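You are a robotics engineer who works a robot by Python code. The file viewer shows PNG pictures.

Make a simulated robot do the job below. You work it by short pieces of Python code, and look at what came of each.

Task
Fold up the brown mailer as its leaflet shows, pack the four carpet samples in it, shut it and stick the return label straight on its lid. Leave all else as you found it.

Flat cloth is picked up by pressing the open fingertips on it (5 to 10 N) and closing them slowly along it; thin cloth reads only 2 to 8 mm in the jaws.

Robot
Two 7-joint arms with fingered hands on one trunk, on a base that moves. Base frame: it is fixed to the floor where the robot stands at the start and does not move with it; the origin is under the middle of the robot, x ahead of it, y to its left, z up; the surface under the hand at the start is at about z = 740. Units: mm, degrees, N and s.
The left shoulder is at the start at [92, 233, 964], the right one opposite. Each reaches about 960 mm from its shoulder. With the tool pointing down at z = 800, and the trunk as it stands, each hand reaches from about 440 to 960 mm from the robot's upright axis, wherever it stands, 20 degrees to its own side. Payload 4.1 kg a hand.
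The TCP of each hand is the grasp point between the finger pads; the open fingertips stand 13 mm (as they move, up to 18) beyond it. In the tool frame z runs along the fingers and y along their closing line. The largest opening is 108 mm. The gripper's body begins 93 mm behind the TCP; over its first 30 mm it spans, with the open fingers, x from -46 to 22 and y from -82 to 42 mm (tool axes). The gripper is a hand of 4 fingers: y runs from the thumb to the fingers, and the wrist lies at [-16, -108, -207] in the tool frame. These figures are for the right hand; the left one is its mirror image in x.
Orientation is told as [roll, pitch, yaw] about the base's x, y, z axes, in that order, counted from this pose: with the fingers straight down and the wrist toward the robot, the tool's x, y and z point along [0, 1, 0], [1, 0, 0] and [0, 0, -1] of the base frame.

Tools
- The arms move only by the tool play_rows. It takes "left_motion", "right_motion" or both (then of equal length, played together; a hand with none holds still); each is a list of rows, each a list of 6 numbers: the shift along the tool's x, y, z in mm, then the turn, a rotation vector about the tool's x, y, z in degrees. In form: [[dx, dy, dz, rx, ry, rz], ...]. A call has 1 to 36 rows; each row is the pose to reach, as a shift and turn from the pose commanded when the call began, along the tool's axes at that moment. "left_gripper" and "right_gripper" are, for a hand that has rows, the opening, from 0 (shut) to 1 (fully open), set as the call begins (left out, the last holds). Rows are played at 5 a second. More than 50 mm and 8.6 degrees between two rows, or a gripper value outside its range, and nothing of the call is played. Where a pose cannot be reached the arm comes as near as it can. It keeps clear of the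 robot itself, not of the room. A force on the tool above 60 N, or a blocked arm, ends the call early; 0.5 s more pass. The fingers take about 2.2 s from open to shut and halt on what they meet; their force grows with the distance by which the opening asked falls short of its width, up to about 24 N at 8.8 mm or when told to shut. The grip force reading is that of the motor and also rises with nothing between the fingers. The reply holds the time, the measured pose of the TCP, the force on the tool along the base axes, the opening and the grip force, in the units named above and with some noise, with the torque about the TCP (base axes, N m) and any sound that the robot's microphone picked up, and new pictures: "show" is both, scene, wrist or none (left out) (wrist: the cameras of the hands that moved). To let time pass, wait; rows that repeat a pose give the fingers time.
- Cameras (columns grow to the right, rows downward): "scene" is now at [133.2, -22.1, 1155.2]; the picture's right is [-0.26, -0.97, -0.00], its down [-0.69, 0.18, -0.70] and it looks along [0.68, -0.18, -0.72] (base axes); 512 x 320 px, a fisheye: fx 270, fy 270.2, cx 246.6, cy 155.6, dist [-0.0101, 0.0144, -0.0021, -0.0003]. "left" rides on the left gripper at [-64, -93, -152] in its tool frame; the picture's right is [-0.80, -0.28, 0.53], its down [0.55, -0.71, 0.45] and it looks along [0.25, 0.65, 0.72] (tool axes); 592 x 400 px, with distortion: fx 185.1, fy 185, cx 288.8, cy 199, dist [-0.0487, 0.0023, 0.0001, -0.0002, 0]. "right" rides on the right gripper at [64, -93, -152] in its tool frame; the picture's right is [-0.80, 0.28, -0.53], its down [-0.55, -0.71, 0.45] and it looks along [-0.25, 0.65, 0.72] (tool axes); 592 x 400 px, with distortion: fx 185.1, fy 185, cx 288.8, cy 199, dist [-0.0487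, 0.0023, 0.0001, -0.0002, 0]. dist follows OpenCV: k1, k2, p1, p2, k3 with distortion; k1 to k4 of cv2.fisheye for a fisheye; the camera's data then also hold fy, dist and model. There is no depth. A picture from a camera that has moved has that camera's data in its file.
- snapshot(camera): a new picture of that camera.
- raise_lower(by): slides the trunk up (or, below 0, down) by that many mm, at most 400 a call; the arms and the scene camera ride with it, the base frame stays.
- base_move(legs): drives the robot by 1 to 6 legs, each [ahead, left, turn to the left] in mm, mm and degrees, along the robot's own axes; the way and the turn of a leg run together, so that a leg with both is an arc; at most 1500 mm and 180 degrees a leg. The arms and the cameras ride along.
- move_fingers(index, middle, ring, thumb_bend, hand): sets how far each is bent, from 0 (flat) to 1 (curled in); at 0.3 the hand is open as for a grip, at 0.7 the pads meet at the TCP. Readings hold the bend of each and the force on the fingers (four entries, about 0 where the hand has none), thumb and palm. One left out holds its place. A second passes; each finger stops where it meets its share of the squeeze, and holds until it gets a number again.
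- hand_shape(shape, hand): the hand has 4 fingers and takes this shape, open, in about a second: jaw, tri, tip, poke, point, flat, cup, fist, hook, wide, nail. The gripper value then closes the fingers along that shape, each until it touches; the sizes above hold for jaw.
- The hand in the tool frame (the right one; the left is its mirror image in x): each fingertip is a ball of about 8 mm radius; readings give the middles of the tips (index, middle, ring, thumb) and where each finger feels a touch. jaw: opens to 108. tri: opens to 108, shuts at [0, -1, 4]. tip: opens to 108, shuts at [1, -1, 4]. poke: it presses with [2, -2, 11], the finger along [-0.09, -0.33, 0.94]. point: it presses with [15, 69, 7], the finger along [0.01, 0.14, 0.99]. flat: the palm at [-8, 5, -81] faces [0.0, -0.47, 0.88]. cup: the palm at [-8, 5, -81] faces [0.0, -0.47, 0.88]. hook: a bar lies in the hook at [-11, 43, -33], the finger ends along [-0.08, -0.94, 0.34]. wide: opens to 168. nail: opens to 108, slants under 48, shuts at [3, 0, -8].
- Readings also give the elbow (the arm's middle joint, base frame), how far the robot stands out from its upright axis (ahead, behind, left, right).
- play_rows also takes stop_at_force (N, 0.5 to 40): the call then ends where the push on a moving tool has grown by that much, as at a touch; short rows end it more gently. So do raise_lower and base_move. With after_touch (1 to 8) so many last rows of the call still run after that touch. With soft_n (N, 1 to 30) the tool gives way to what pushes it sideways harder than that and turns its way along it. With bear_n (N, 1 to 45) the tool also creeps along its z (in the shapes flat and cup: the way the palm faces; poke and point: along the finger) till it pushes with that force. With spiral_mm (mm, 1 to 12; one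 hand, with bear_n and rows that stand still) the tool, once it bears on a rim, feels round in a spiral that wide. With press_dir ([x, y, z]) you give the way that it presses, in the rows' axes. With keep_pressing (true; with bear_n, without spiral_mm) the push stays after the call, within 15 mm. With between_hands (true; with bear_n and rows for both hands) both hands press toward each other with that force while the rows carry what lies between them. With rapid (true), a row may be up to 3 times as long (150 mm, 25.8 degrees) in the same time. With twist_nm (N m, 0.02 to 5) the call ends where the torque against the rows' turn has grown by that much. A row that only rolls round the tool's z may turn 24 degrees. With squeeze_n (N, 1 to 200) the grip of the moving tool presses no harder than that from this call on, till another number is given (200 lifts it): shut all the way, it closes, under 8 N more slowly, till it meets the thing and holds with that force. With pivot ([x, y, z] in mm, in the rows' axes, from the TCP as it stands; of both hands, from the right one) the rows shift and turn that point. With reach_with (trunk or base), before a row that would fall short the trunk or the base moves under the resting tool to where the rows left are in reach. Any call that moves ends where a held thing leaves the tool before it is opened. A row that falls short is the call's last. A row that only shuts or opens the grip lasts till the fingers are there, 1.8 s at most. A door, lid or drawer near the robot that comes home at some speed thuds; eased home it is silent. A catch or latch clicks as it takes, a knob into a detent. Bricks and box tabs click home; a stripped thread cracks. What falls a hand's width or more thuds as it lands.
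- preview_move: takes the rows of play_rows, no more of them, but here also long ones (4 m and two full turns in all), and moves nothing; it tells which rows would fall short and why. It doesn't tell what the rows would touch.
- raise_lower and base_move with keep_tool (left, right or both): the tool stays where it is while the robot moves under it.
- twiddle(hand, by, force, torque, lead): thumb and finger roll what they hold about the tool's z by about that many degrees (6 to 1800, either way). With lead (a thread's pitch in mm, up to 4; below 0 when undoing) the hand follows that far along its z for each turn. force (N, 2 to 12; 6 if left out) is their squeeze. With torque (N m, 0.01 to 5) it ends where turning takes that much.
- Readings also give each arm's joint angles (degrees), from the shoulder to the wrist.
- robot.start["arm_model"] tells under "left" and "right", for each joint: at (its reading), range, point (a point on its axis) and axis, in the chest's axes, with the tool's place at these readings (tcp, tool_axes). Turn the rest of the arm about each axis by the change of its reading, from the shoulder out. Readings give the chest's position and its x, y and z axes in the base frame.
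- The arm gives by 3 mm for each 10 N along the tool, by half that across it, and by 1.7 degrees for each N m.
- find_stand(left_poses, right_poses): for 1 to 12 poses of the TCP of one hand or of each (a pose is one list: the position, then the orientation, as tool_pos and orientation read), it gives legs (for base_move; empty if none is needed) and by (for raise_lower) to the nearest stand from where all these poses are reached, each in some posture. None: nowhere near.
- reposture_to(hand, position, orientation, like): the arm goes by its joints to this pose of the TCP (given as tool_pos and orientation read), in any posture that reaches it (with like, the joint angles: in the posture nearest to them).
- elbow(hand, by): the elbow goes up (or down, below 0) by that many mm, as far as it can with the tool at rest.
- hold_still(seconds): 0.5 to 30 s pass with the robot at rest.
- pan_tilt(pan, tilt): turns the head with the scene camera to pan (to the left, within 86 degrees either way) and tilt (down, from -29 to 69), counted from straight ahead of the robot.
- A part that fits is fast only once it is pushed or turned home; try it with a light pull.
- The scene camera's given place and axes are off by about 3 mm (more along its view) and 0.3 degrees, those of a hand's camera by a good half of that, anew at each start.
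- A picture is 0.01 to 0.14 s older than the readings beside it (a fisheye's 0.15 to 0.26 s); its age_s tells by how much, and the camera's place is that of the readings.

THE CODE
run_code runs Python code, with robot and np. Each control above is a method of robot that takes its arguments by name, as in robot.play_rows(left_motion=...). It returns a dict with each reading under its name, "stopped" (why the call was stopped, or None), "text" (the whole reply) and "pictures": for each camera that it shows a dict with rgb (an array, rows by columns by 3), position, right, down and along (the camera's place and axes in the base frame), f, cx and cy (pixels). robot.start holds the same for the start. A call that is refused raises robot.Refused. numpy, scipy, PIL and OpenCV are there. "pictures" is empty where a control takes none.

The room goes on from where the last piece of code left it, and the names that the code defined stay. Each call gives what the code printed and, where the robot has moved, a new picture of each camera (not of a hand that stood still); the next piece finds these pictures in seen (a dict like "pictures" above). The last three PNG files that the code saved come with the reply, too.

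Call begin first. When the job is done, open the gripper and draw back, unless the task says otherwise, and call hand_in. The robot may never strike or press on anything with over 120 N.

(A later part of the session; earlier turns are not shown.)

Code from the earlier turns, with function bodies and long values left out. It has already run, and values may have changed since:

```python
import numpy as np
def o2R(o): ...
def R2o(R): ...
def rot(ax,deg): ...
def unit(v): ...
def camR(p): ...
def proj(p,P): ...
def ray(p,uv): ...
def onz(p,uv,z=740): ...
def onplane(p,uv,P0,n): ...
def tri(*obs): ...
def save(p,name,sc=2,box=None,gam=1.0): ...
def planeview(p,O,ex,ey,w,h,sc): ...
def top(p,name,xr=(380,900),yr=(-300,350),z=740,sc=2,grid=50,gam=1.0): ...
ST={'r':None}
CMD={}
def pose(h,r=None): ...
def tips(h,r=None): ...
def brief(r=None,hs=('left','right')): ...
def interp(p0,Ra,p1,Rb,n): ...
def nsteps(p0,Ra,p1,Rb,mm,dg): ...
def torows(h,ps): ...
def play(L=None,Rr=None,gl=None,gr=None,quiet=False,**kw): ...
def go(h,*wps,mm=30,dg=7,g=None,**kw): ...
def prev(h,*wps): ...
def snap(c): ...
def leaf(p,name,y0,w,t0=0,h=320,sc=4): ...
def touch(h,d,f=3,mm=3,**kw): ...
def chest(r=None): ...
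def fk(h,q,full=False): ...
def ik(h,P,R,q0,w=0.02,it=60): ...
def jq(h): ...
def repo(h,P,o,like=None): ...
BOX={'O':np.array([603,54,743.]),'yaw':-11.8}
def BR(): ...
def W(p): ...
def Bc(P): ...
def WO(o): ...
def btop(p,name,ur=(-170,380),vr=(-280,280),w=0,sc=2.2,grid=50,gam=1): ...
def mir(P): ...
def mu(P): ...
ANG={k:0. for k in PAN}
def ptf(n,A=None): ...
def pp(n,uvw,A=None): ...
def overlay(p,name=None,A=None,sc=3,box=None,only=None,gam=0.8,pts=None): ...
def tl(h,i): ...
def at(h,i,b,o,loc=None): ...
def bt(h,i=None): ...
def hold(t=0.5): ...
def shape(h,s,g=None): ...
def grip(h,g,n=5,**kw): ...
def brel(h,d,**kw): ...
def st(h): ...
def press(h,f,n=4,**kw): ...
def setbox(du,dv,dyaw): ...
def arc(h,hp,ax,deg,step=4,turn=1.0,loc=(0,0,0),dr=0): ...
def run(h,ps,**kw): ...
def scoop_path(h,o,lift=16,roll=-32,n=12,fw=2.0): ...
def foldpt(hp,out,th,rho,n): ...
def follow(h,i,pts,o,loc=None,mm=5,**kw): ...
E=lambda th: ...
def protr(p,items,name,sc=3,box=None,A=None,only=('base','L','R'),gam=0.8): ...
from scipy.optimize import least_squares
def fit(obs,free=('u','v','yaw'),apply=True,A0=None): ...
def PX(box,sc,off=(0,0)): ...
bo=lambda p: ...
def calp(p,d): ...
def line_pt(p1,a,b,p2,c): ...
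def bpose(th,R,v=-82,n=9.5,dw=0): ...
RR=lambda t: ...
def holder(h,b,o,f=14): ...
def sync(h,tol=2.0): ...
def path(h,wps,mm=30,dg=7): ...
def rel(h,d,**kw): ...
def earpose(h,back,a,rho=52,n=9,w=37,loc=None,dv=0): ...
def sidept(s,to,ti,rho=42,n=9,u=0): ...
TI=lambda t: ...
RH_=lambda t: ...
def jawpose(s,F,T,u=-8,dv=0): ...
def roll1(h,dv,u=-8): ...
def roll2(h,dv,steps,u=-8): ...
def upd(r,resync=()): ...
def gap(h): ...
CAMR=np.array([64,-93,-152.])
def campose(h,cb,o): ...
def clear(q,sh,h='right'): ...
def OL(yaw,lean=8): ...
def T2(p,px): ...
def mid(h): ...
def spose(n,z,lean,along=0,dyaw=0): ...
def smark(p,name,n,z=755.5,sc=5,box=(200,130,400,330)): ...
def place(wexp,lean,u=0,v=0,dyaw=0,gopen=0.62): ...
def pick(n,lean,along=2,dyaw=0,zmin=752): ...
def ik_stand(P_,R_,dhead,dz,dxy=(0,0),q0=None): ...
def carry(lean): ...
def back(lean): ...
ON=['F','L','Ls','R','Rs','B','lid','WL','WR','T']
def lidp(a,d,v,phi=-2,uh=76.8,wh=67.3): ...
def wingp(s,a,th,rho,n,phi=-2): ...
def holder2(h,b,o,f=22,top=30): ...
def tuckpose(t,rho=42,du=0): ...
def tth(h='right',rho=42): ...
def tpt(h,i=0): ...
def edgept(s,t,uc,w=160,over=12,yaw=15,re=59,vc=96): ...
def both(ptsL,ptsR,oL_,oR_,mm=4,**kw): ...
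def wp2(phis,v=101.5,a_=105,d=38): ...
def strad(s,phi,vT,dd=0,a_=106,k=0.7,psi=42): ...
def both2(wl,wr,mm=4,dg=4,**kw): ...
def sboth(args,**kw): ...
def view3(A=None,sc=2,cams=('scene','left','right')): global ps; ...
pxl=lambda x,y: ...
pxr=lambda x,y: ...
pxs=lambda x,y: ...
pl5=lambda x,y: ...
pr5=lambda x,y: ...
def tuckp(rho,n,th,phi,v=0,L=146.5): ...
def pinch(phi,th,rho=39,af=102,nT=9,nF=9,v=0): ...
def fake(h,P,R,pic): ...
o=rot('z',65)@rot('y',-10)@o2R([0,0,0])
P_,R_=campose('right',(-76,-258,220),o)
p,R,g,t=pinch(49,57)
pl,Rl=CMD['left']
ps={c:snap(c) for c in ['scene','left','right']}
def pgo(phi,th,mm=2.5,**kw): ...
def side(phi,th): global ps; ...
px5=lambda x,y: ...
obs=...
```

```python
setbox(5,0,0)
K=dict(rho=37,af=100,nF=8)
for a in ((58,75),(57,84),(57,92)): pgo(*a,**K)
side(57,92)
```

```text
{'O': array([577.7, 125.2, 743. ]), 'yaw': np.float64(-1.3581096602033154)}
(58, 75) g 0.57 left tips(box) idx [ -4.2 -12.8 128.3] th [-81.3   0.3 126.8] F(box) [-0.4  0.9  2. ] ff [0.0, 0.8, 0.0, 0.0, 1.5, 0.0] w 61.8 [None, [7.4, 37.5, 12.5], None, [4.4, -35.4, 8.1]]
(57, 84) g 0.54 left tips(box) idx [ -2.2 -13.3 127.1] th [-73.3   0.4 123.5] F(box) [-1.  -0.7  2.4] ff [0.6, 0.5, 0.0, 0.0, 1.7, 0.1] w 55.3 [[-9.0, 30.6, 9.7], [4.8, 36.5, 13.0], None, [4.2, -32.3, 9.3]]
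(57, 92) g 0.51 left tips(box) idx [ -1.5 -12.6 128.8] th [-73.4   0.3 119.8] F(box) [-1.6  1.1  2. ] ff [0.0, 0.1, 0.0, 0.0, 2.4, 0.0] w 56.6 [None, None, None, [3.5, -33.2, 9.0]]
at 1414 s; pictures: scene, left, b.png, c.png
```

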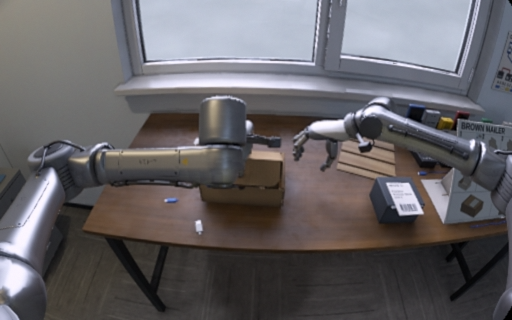

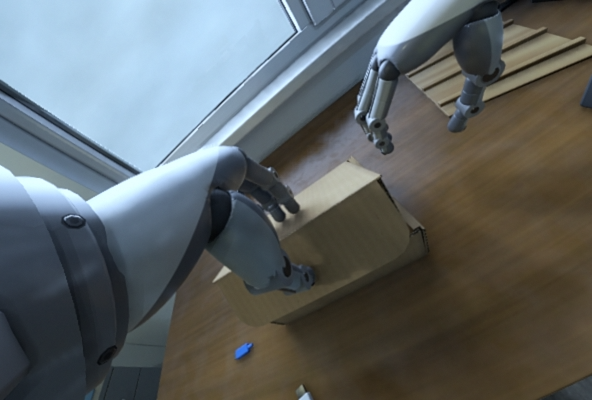

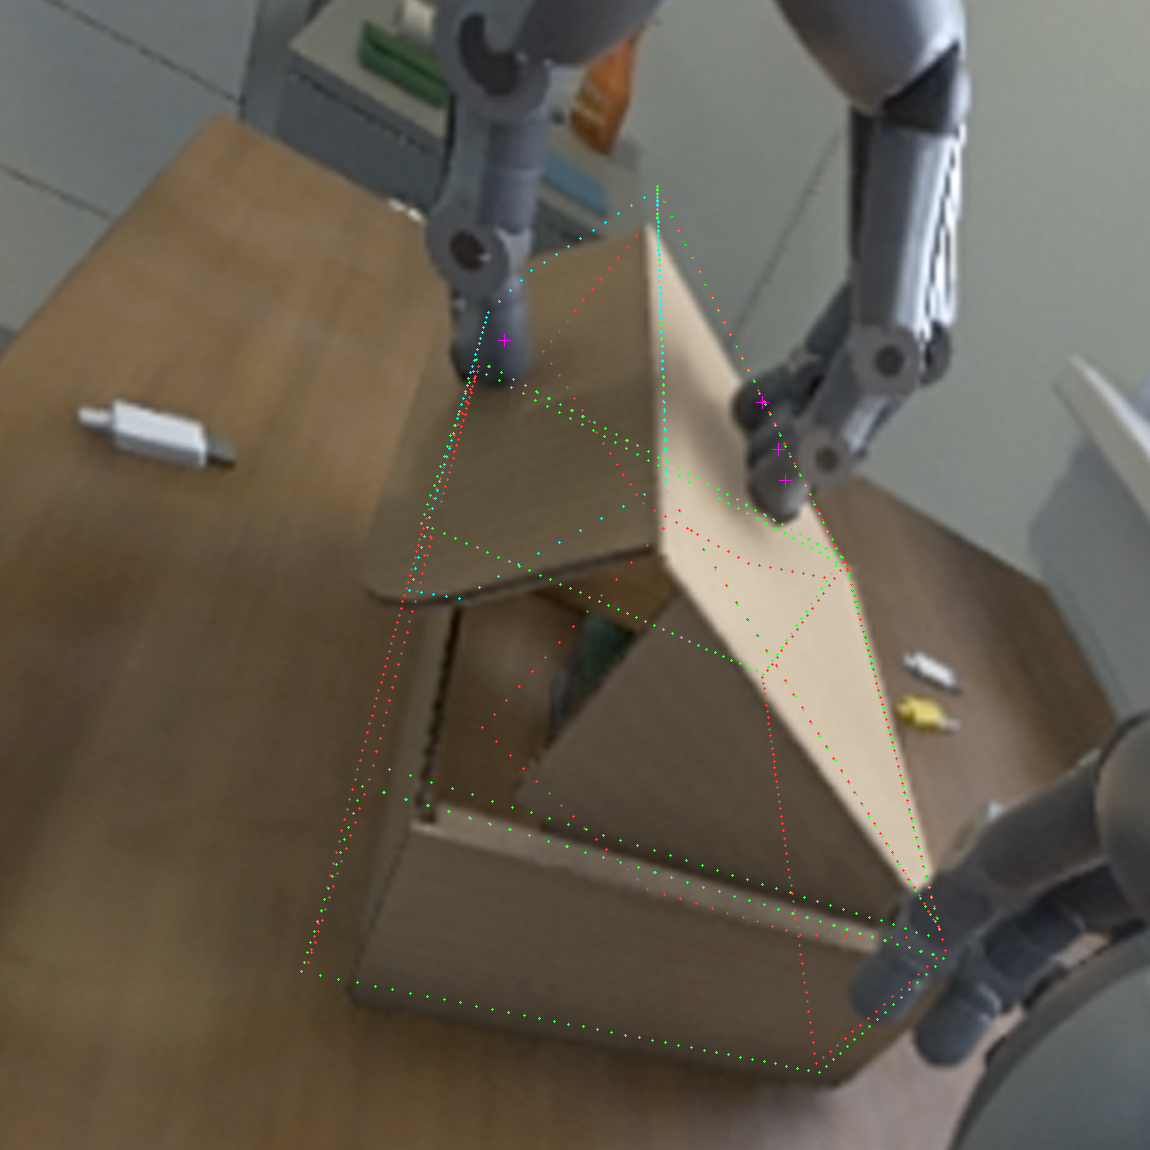

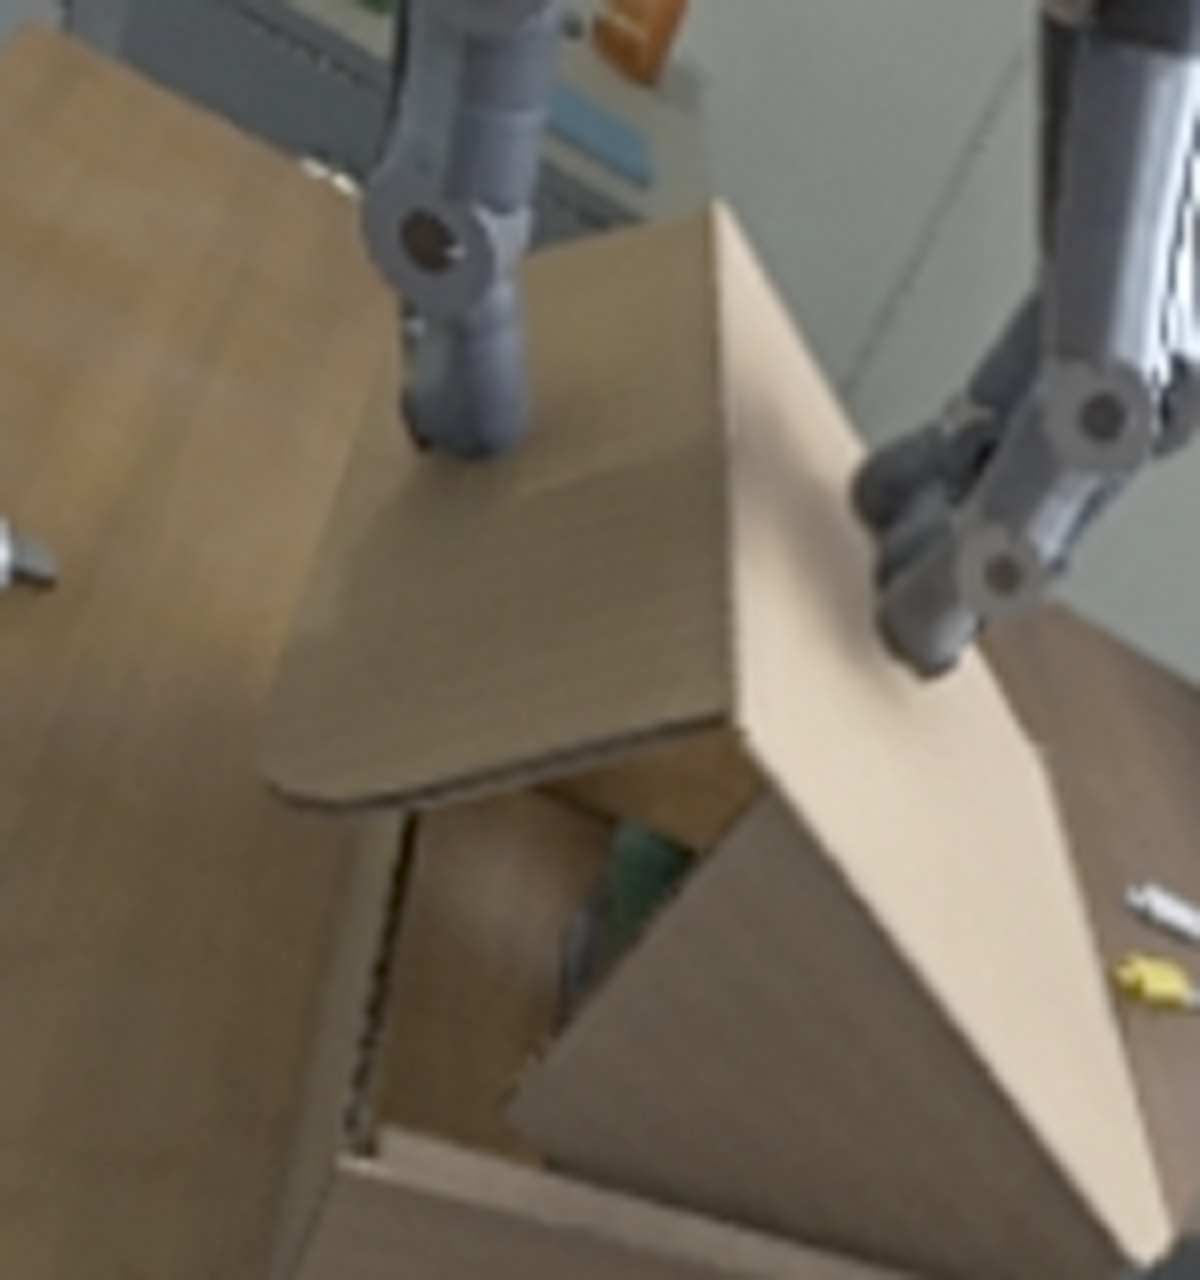

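```python
obs=[(ps['right'],px5(413,825),'R',(-75.5,-175)),(ps['right'],px5(350,995),'R',(-75.5,-107)),(ps['right'],px5(835,1088),'R',(75.5,-107)),(ps['right'],px5(660,548),'T',(289,-93)),(ps['right'],px5(648,228),'T',(289,93)),(ps['right'],px5(362,580),'T',(350,-72))]
x=fit(obs,('u','v','w','yaw','lid','T'),apply=False,A0={'lid':62,'T':73})
setbox(7.5,0,0.5)
ob=rot('z',82)@rot('y',-25)@o2R([0,0,0])
loc=np.array([9,8+53*0.2,4])
for b in ([100,0,150],[100,0,48],[86,0,48]):
    P_,R_=at('right',0,b,ob,loc); q,e=ik('right',P_,R_,jq('right')); print(b,P_,q,round(e,1),'cam',Bc(P_+R_@CAMR),'thumb',Bc(P_+R_@[-1,-19.4,3]),'thumbknuckle',Bc(P_+R_@[0,-45,-50]),'ring',Bc(P_+R_@[-28,18,0]))
P_,R_=at('right',0,[100,0,48],ob,loc)
pr,Rr_=CMD['right']
wps=[(pr+[20,-10,50],Rr_),at('right',0,[125,-110,130],ob,loc),at('right',0,[115,0,100],ob,loc),(P_,R_)]
prev('right',*wps)
```

```text
{'u': 8.4, 'v': -2.8, 'w': -2.5, 'yaw': 0.7, 'lid': 62.9, 'T': 73.8} res mm [1.2 2.3 2.2 1.2 1.1 1.1]
{'O': array([585.2, 125.1, 743. ]), 'yaw': np.float64(-0.8581096602033154)}
[100, 0, 150] [691.3 103.8 888.8] [ 76.6  24.2 -45.5  50.8 112.9 -60.4 -54.8] 0.0 cam [  22.3 -157.8  244.2] thumb [105.1 -35.9 134.8] thumbknuckle [ 97.7 -80.9 172.1] ring [136.3  -7.4 153.4]
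[100, 0, 48] [691.3 103.8 786.8] [ 71.4  17.9 -42.9  40.7 111.3 -60.2 -66.6] 0.1 cam [  22.3 -157.8  142.2] thumb [105.1 -35.9  32.8] thumbknuckle [ 97.7 -80.9  70.1] ring [136.3  -7.4  51.4]
[86, 0, 48] [677.3 104.1 786.8] [ 68.9  21.5 -46.2  50.3 111.6 -56.5 -61.6] 0.0 cam [   8.3 -157.8  142.2] thumb [ 91.1 -35.9  32.8] thumbknuckle [ 83.7 -80.9  70.1] ring [122.3  -7.4  51.4]
every row is in reach
right fingertips at the last pose, as now bent (base frame): [[688.0, 141.0, 800.0], [707.0, 137.0, 800.0], [724.0, 133.0, 804.0], [691.0, 72.0, 770.0]]
at 1414 s; pictures: scene
```

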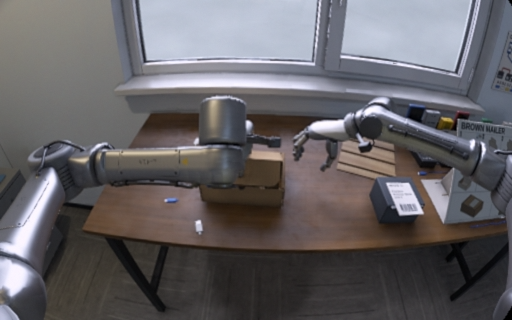

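```python
ob=rot('z',81)@rot('y',-10)@o2R([0,0,0])
loc=tl('right',0)
P_,R_=at('right',0,[97,33,52],ob,loc); q,e=ik('right',P_,R_,jq('right')); print(q,e,Bc(np.array(ST['r']['right_fingertips'])@R_.T+P_),Bc(P_+R_@CAMR))
wps=[(pr+[20,-10,50],Rr_),at('right',0,[125,-110,135],ob,loc),at('right',0,[118,33,120],ob,loc),at('right',0,[110,33,70],ob,loc),(P_,R_)]
prev('right',*wps)
r=go('right',*wps,mm=15,quiet=True); hold(0.5); st('right'); st('left'); print(bt('right'))
ps={c:snap(c) for c in ['left','right']}
A={'lid':63,'T':75}
overlay(ps['right'],'b.png',A,2,None,ON,pts=tips('right')); overlay(ps['left'],'a.png',A,4,(200,80,470,340),ON,pts=tips('right'))
```

```text
[ 78.2  16.6 -55.8  42.6 105.3 -59.8 -52.2] 0.04697084636506259 [[ 97.   33.   52. ]
 [115.   28.5  52.4]
 [132.8  26.6  55.1]
 [ 99.  -40.6  40.7]] [  18.6 -111.5  183.3]
every row is in reach
right fingertips at the last pose, as now bent (base frame): [[683.0, 157.0, 797.0], [702.0, 153.0, 797.0], [719.0, 150.0, 801.0], [684.0, 83.0, 785.0]]
right tips(box) idx [98.4 33.4 53.9] th [100.3 -40.1  42.5] F(box) [ 0.2 -0.1  0. ] ff [0.1, 0.1, 0.0, 0.0, 0.0, 0.0] w 58.0 
left tips(box) idx [ -9.8 -12.1 128.5] th [-80.8   1.3 120.6] F(box) [-1.5  0.1  1.4] ff [0.0, 0.0, 0.0, 0.0, 1.2, 0.1] w 55.2 [None, None, None, [3.8, -32.6, 10.8]]
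[[ 98.4  33.4  53.9]
 [116.4  28.9  54.4]
 [134.2  26.9  57.1]
 [100.3 -40.1  42.5]]
at 1421 s; pictures: scene, right, b.png, a.png
```

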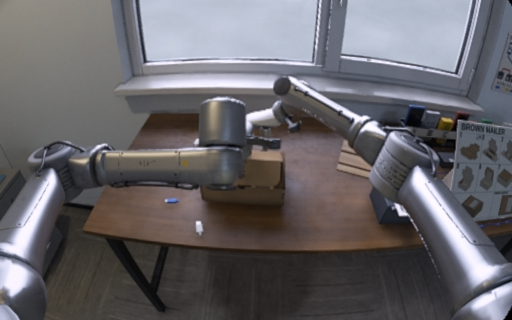

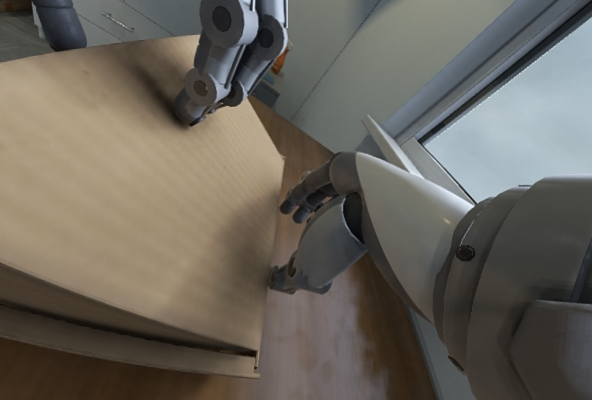

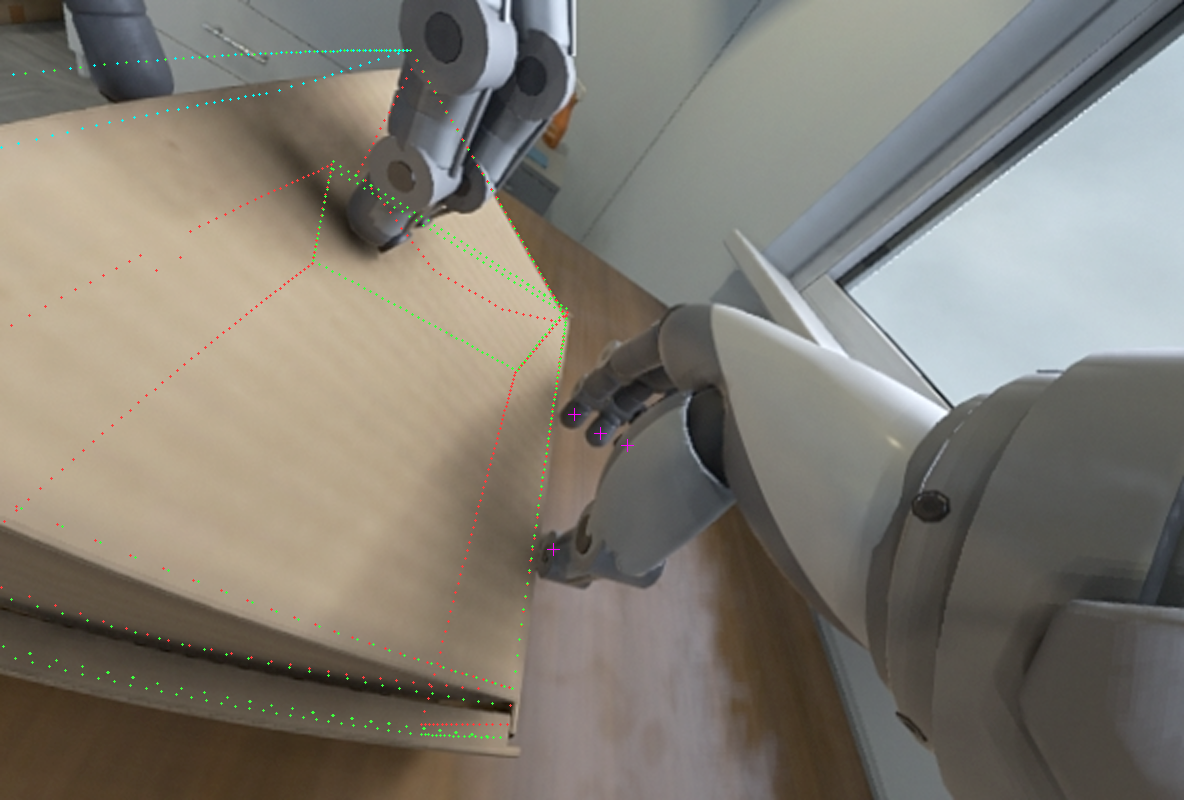

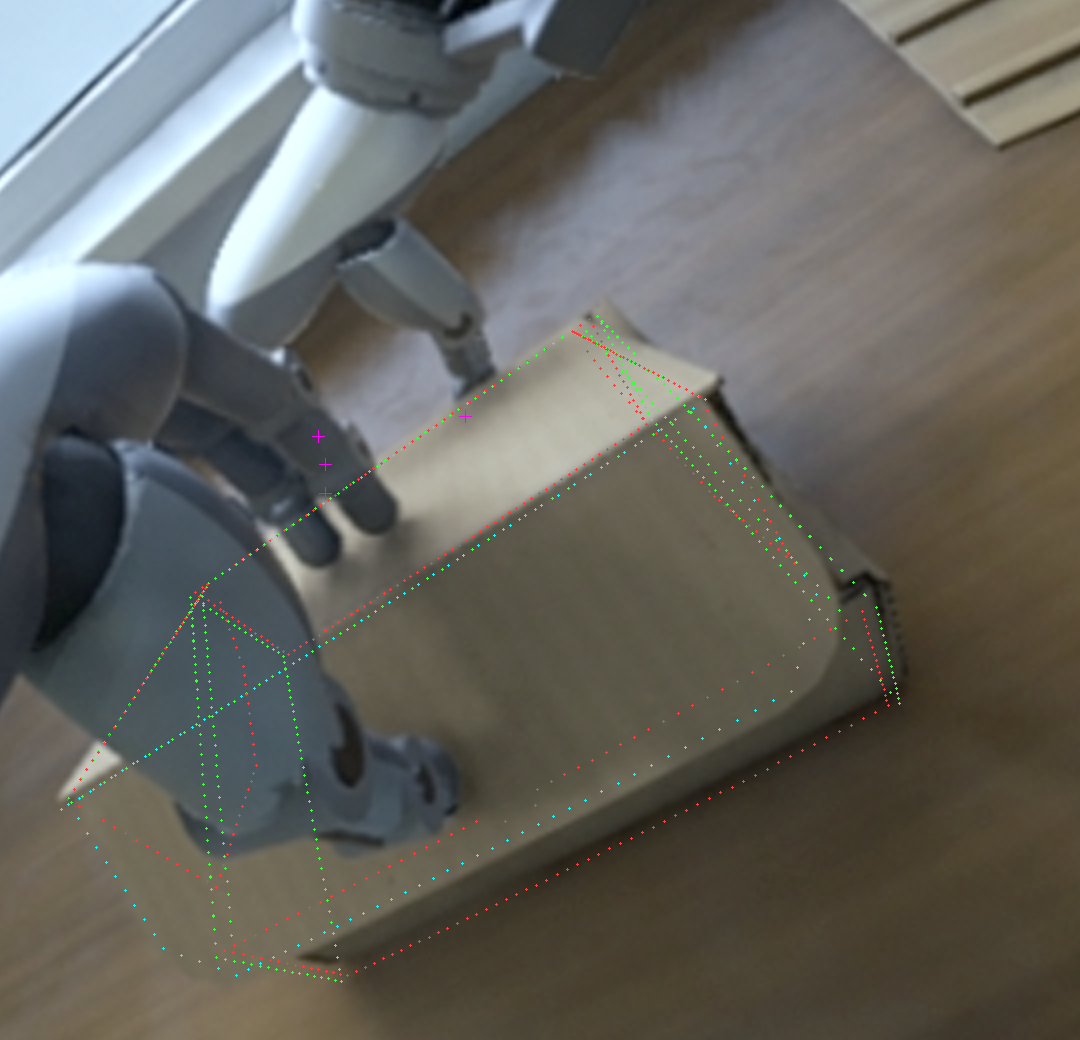

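```python
for i in range(7):
    brel('right',[-6 if i==0 else -2,0,0],mm=2,quiet=True); hold(0.5); st('right')
    if max(ST['r']['right_finger forces'])>0.35: break
st('left'); print(tpt('right',0),tpt('right',3),jq('right'),ST['r']['right_elbow'])
```

```text
right tips(box) idx [92.1 32.4 54.2] th [ 94.  -41.1  42.8] F(box) [ 1.2 -0.2  0.7] ff [0.0, 0.0, 0.0, 0.0, 1.8, 0.1] w 58.2 [None, None, None, [6.3, -45.9, -22.6]]
left tips(box) idx [ -9.8 -12.2 128.4] th [-80.8   1.2 120.5] F(box) [-0.7 -0.8  1.2] ff [0.0, 0.0, 0.1, 0.0, 1.4, 0.0] w 55.2 [None, None, None, [3.4, -31.5, 9.8]]
None [ 81.4 -53.1  66.1] [ 77.9  20.1 -59.9  49.6 107.2 -56.6 -48.5] [362.0, -179.9, 1016.4]
at 1422 s; pictures: scene, right
```

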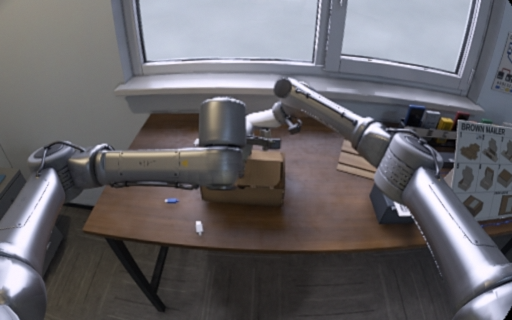

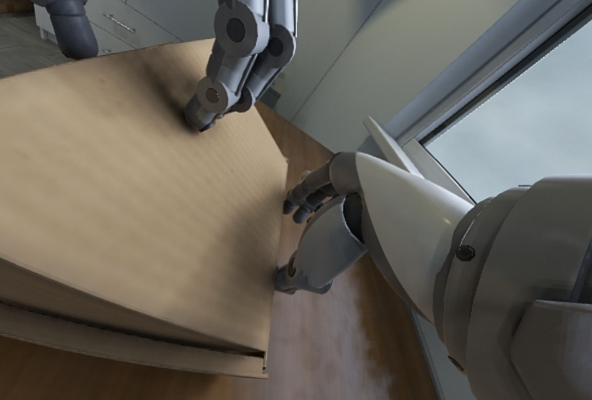

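```python
piv=W([81.4,-53.1,66.1])
for i in range(5):
    p,R=CMD['right']; Q=rot('z',1.5 if i else 2)
    go('right',(piv+Q@(p-piv),Q@R),mm=2,dg=1,quiet=True); hold(0.5); st('right')
    if ST['r']['right_finger forces'][0]>0.3: break
st('left'); print(tpt('right',0),tpt('right',3))
ps={c:snap(c) for c in ['left','right','scene']}
overlay(ps['right'],'b.png',A,2,None,ON,pts=tips('right')); overlay(ps['left'],'a.png',A,4,(200,80,470,340),ON,pts=tips('right'));overlay(ps['scene'],'c.png',A,7,(180,110,310,225),ON)
```

```text
right tips(box) idx [88.2 32.8 54.1] th [ 91.7 -41.   43.7] F(box) [ 1.4 -0.4 -0.9] ff [0.6, 0.0, 0.1, 0.0, 1.0, 0.0] w 58.0 [[16.3, 40.3, -3.7], None, None, [5.2, -46.4, -22.7]]
left tips(box) idx [ -9.9 -12.  128.5] th [-80.9   1.4 120.6] F(box) [-0.6 -0.3  0.4] ff [0.1, 0.1, 0.0, 0.0, 1.9, 0.0] w 55.2 [None, None, None, [4.0, -33.3, 9.1]]
[81.4 35.8 62.5] [ 81.7 -53.6  66.4]
at 1424 s; pictures: scene, b.png, a.png, c.png
```

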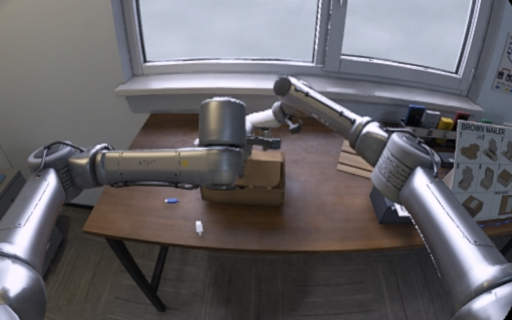

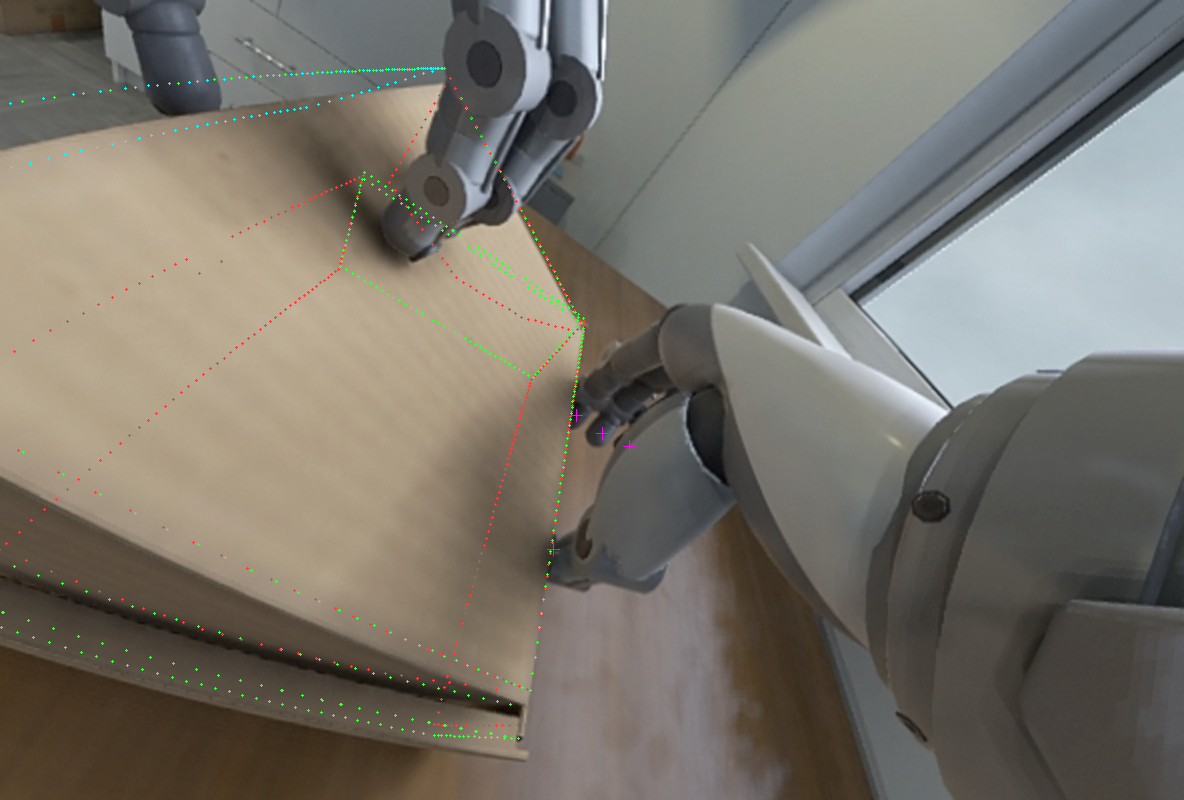

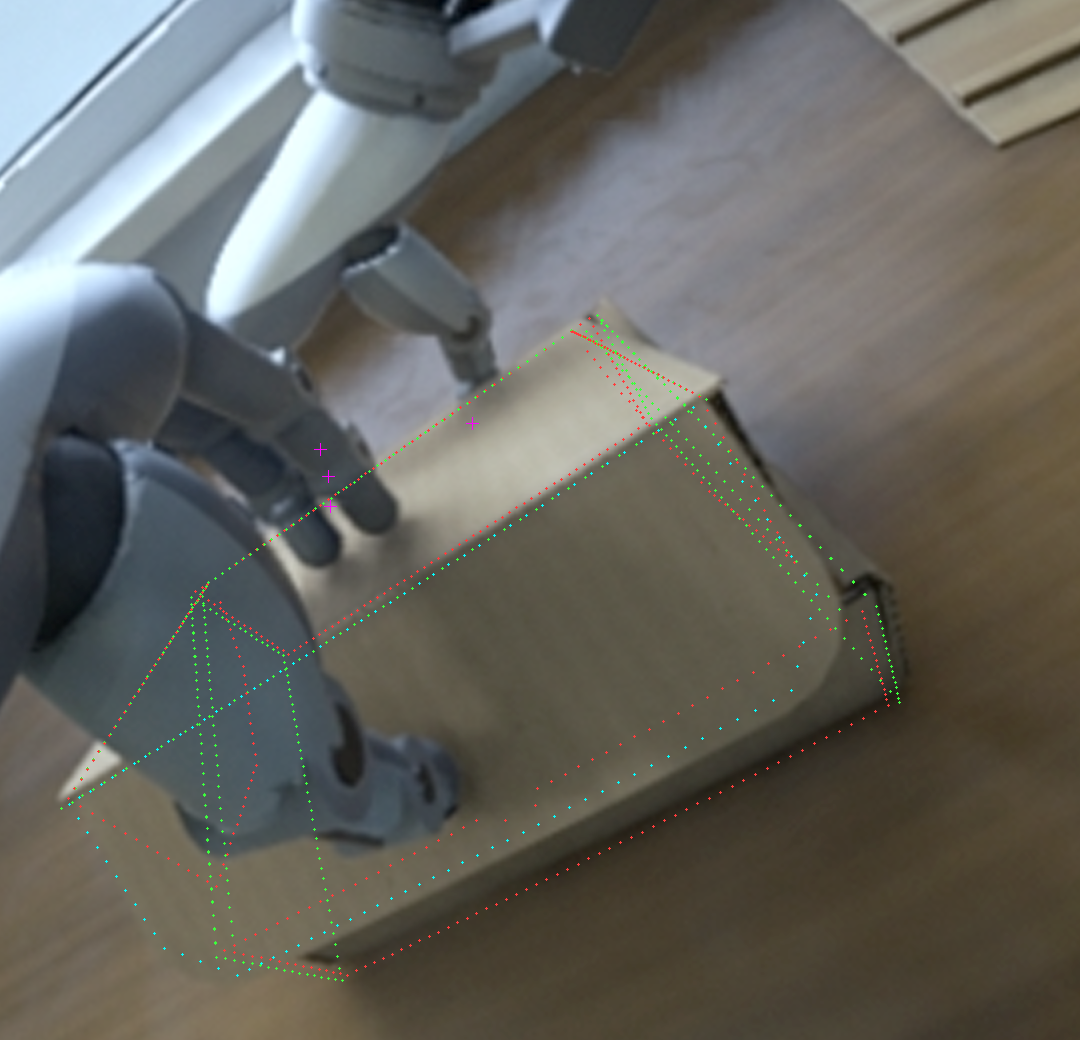

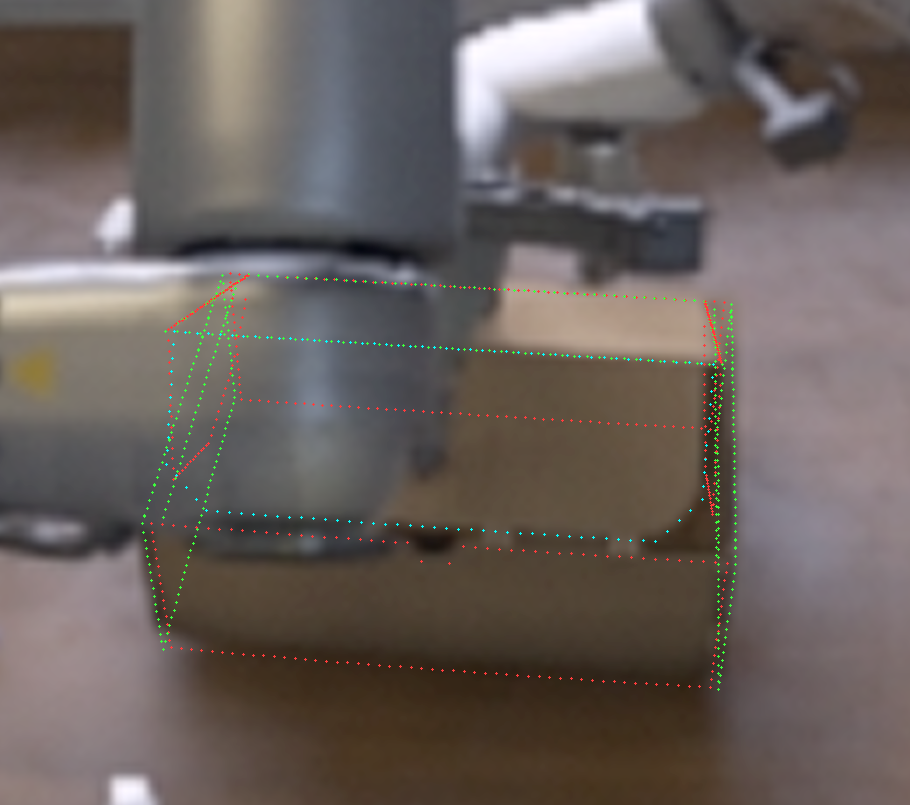

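```python
setbox(3,0,0)
THL=np.array([2.,-35.5,2.5]); FL_=np.array([-9.,35.,4.2])
def lidad(b,phi):
    d=np.array([b[0]-76.8,b[2]-67.3]); s,c=np.sin(np.radians(phi)),np.cos(np.radians(phi)); return -d[0]*s+d[1]*c,-d[0]*c-d[1]*s
def pinch2(phi,th,rho,nF=11,nT=9.5,v=0):
    T=tuckp(rho,nT,th,phi,v); best=None
    for t in np.arange(-20,60,0.1):
        Rb=rot('y',-t)@o2R([0,0,0]); F=T+Rb@(FL_-THL); a_,d_=lidad(F,phi)
        if -d_>=nF: break
    R=BR()@Rb; return W(T)-R@THL,R,t,a_
def pgo2(phi,th,rho=35,nF=11,mm=2,**kw):
    p,R,t,a_=pinch2(phi,th,rho,nF); r=go('left',(p,R),mm=mm,dg=2,quiet=True,**kw); r=hold(0.5)
    print((phi,th),'tilt %.1f a %.0f'%(t,a_),'tgt',tuckp(rho,9.5,th,phi),end=' '); st('left'); print('     right ff',r['right_finger forces'],r['right_force']); return r
def front(phi,th):
    global ps
    ps={c:snap(c) for c in ['left','right','scene']}; A={'lid':phi+2,'T':th}
    overlay(ps['right'],'b.png',A,2,None,ON,pts=tips('left')); overlay(ps['left'],'a.png',A,5,(200,130,470,360),ON,gam=0.65);overlay(ps['scene'],'c.png',A,7,(180,110,310,225),ON)
print(ST['r']['left_fingertips'])
for a in ((61,78),(60.5,86),(60.5,95)): pgo2(*a)
front(60.5,95)
```

```text
{'O': array([588.2, 125. , 743. ]), 'yaw': np.float64(-0.8581096602033154)}
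[[-8.9, 35.7, 4.4], [9.8, 35.6, 4.8], [27.1, 30.9, 0.6], [3.7, -35.9, 2.0]]
(61, 78) tilt 10.3 a 107 tgt [-81.5   0.  118.1] left tips(box) idx [-12.1 -11.2 129.7] th [-83.7   2.4 117. ] F(box) [-1.7  0.1  1.1] ff [0.0, 0.1, 0.0, 0.0, 2.3, 0.1] w 55.2 [None, None, None, [3.8, -33.5, 8.9]]
     right ff [0.9, 0.0, 0.0, 0.0, 2.0, 0.1] [2.7, 0.2, 0.7]
(60.5, 86) tilt 11.8 a 104 tgt [-77.9   0.  115.5] left tips(box) idx [ -9.5 -11.7 127.2] th [-80.8   1.8 113.1] F(box) [-2.1  0.3  1.7] ff [0.0, 0.0, 0.0, 0.1, 3.0, 0.0] w 55.1 [None, None, None, [3.5, -31.6, 9.3]]
     right ff [1.2, 0.0, 0.1, 0.0, 1.4, 0.0] [3.5, -1.2, 1.3]
(60.5, 95) tilt 13.4 a 100 tgt [-73.9   0.  111.5] left tips(box) idx [ -5.8 -10.  125.8] th [-76.    4.1 110.5] F(box) [-3.4 -0.1  1.6] ff [0.0, 0.0, 0.0, 0.0, 4.0, 0.1] w 54.8 [None, None, None, [3.7, -32.3, 8.2]]
     right ff [1.2, 0.0, 0.0, 0.0, 1.5, 0.0] [3.3, -0.7, 0.8]
at 1428 s; pictures: scene, left, b.png, a.png, c.png
```

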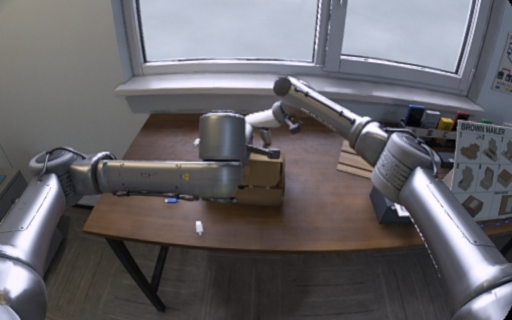

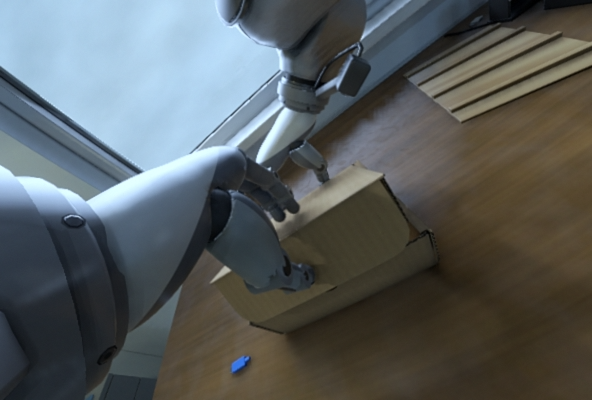

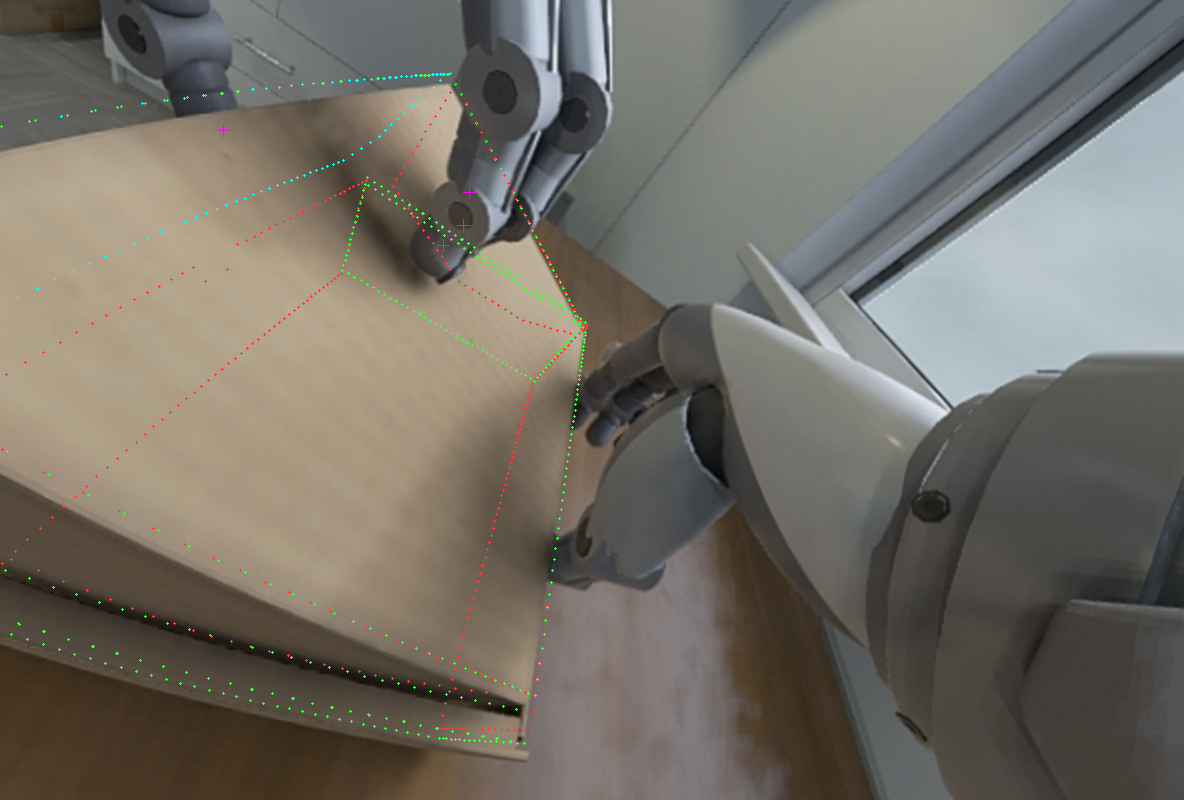

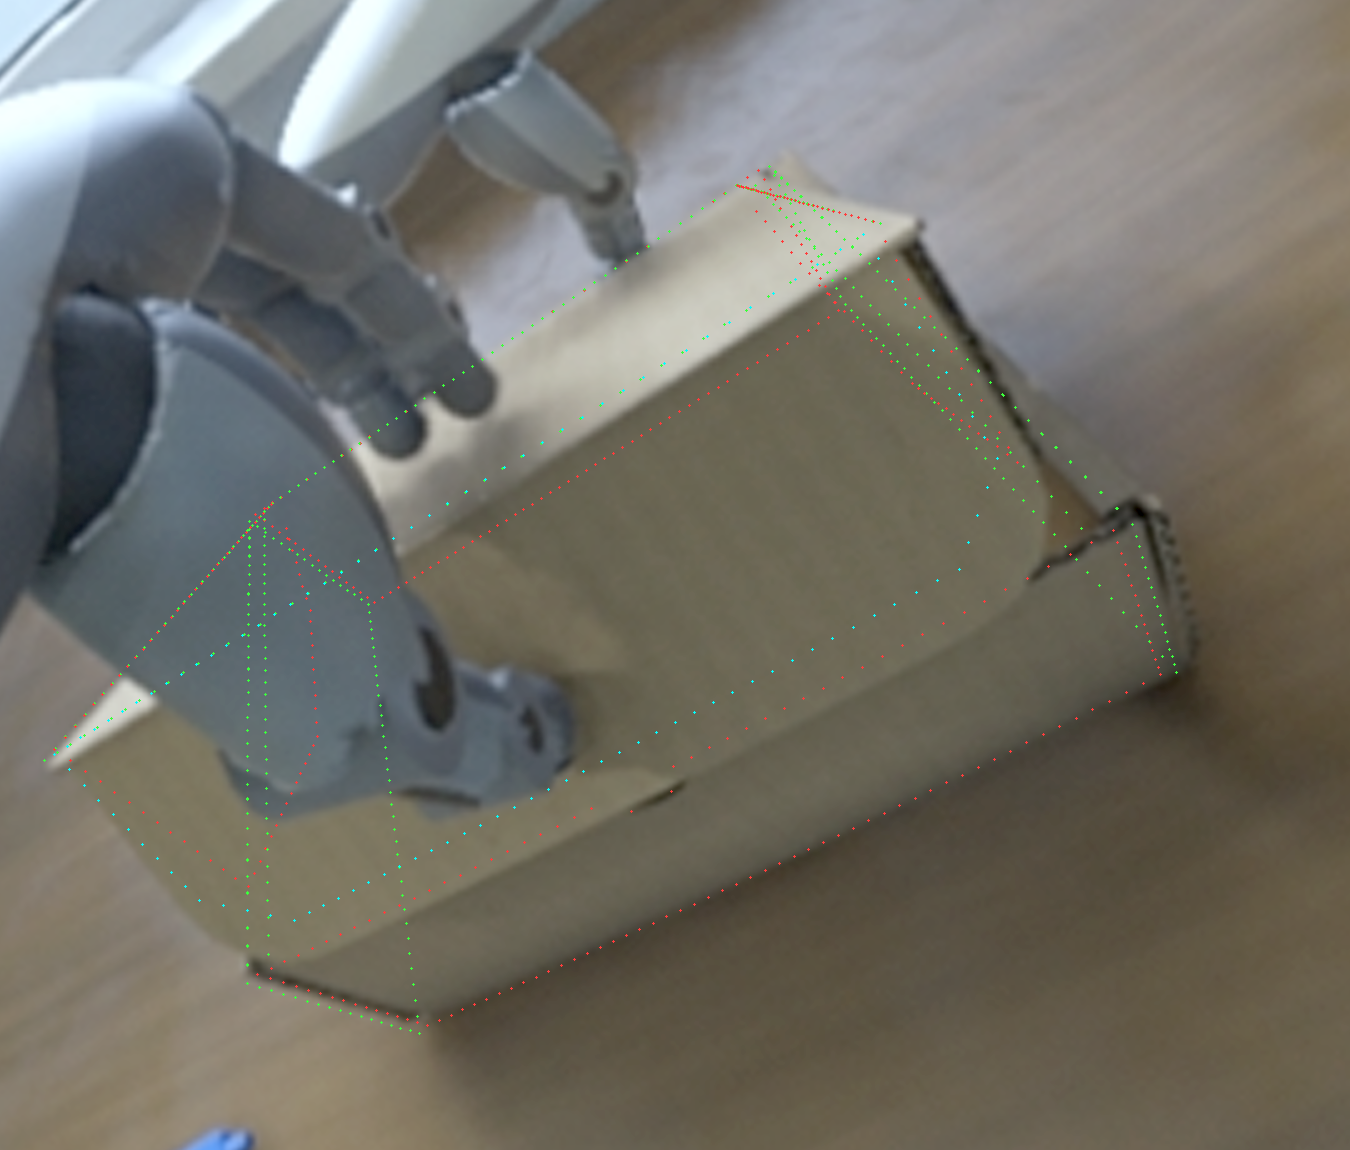

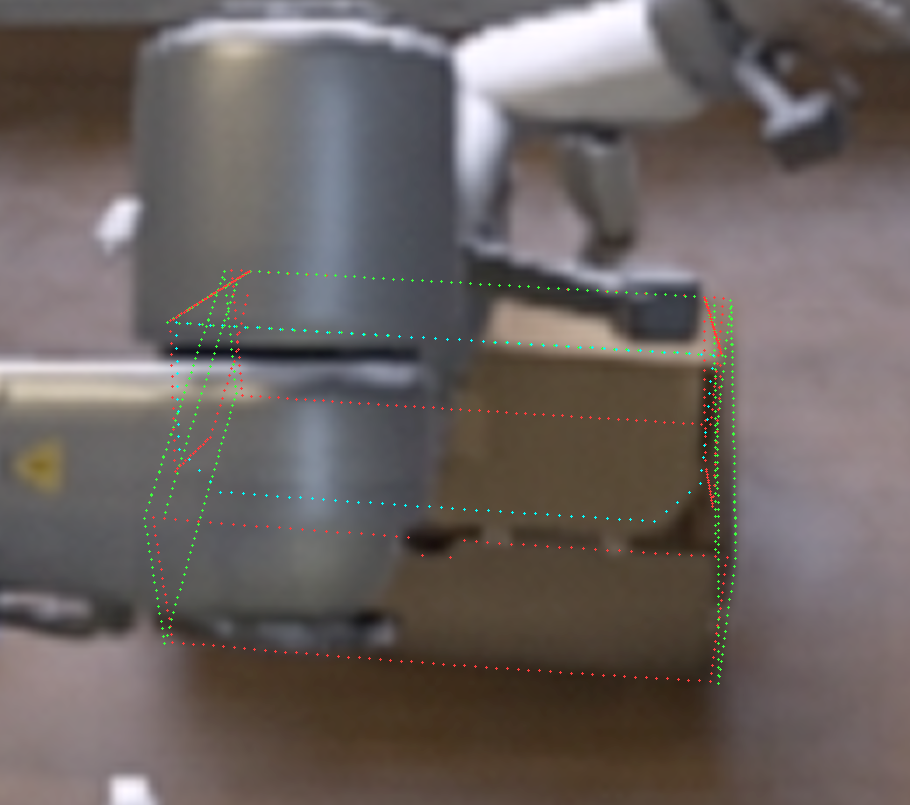

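```python
pa=lambda x,y:((x+.5)/5-.5+200,(y+.5)/5-.5+130)
def tuckfit(pic,FtR,FbR,FbL,cR,cL,edge,FtL=None,px=pa):
    O0=BOX['O'].copy(); y0=BOX['yaw']; R_=BR()
    def f(x):
        O=O0+R_@[x[0],x[1],x[2]]; Rz=rot('z',y0+x[3]); phi,th=x[4],x[5]; res=[]
        pts=[(FtR,[-75.5,-104,68]),(FbR,[-75.5,-104,-1]),(FbL,[-75.5,104,-1]),(cR,tuckp(0,1,th,phi,-93)+lidp(0,-1,0,phi)-lidp(0,0,0,phi)),(cL,tuckp(0,1,th,phi,93)+lidp(0,-1,0,phi)-lidp(0,0,0,phi))]
        if FtL: pts.append((FtL,[-75.5,104,68]))
        for i,e in enumerate(edge): pts.append((e,tuckp(61,1,th,phi,x[6+i])))
        for q,b in pts:
            if q is None: continue
            res+=list(proj(pic,Rz@np.array(b)+O)-np.array(px(*q)))
        return np.r_[res,0.3*x[:3],0.5*x[3]]
    s=least_squares(f,[0,0,0,0,62,90]+[0]*len(edge)); x=s.x
    print('du,dv,dw,dyaw',x[:4],'phi %.1f th %.1f'%(x[4],x[5]),'tip',tuckp(61,1,x[5],x[4]),'R %.1f'%np.linalg.norm((tuckp(61,1,x[5],x[4])-[76.8,0,67.3])),'rms',np.sqrt(np.mean(s.fun**2)).round(2)); return x
x=tuckfit(ps['left'],(1135,510),(1175,680),(420,1020),(905,243),(58,768),[(940,650),(650,795),(350,938)],(252,968))
```

```text
du,dv,dw,dyaw [-0.9 -3.5  5.8 -0.7] phi 63.6 th 86.3 tip [-85.9   0.   80.3] R 163.2 rms 0.78
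at 1428 s; pictures: none, as the robot has not moved
```

```python
for i in range(2):
    brel('left',[5,0,-0.8],mm=1.5,quiet=True); r=hold(0.5); st('left'); print('     right ff',r['right_finger forces'],r['right_force'])
front(62,104)
save(ps['left'],'c.png',5,(200,130,470,360),0.65)
```

```text
left tips(box) idx [  0.4 -11.1 126.3] th [-69.4   1.3 111.1] F(box) [-4.7  0.1  1.9] ff [0.0, 0.0, 0.0, 0.1, 4.3, 0.0] w 54.7 [None, None, None, [2.3, -29.7, 7.1]]
     right ff [1.6, 0.0, 0.0, 0.0, 1.7, 0.1] [3.6, -0.4, 0.5]
left tips(box) idx [  4.2 -11.4 124.9] th [-65.9   1.8 109. ] F(box) [-4.2  1.   1.9] ff [0.1, 0.0, 0.1, 0.0, 4.5, 0.0] w 54.7 [None, None, None, [3.9, -30.9, 7.0]]
     right ff [1.3, 0.0, 0.0, 0.1, 1.9, 0.0] [3.8, -0.8, 0.3]
at 1431 s; pictures: scene, left, b.png, a.png, c.png
```

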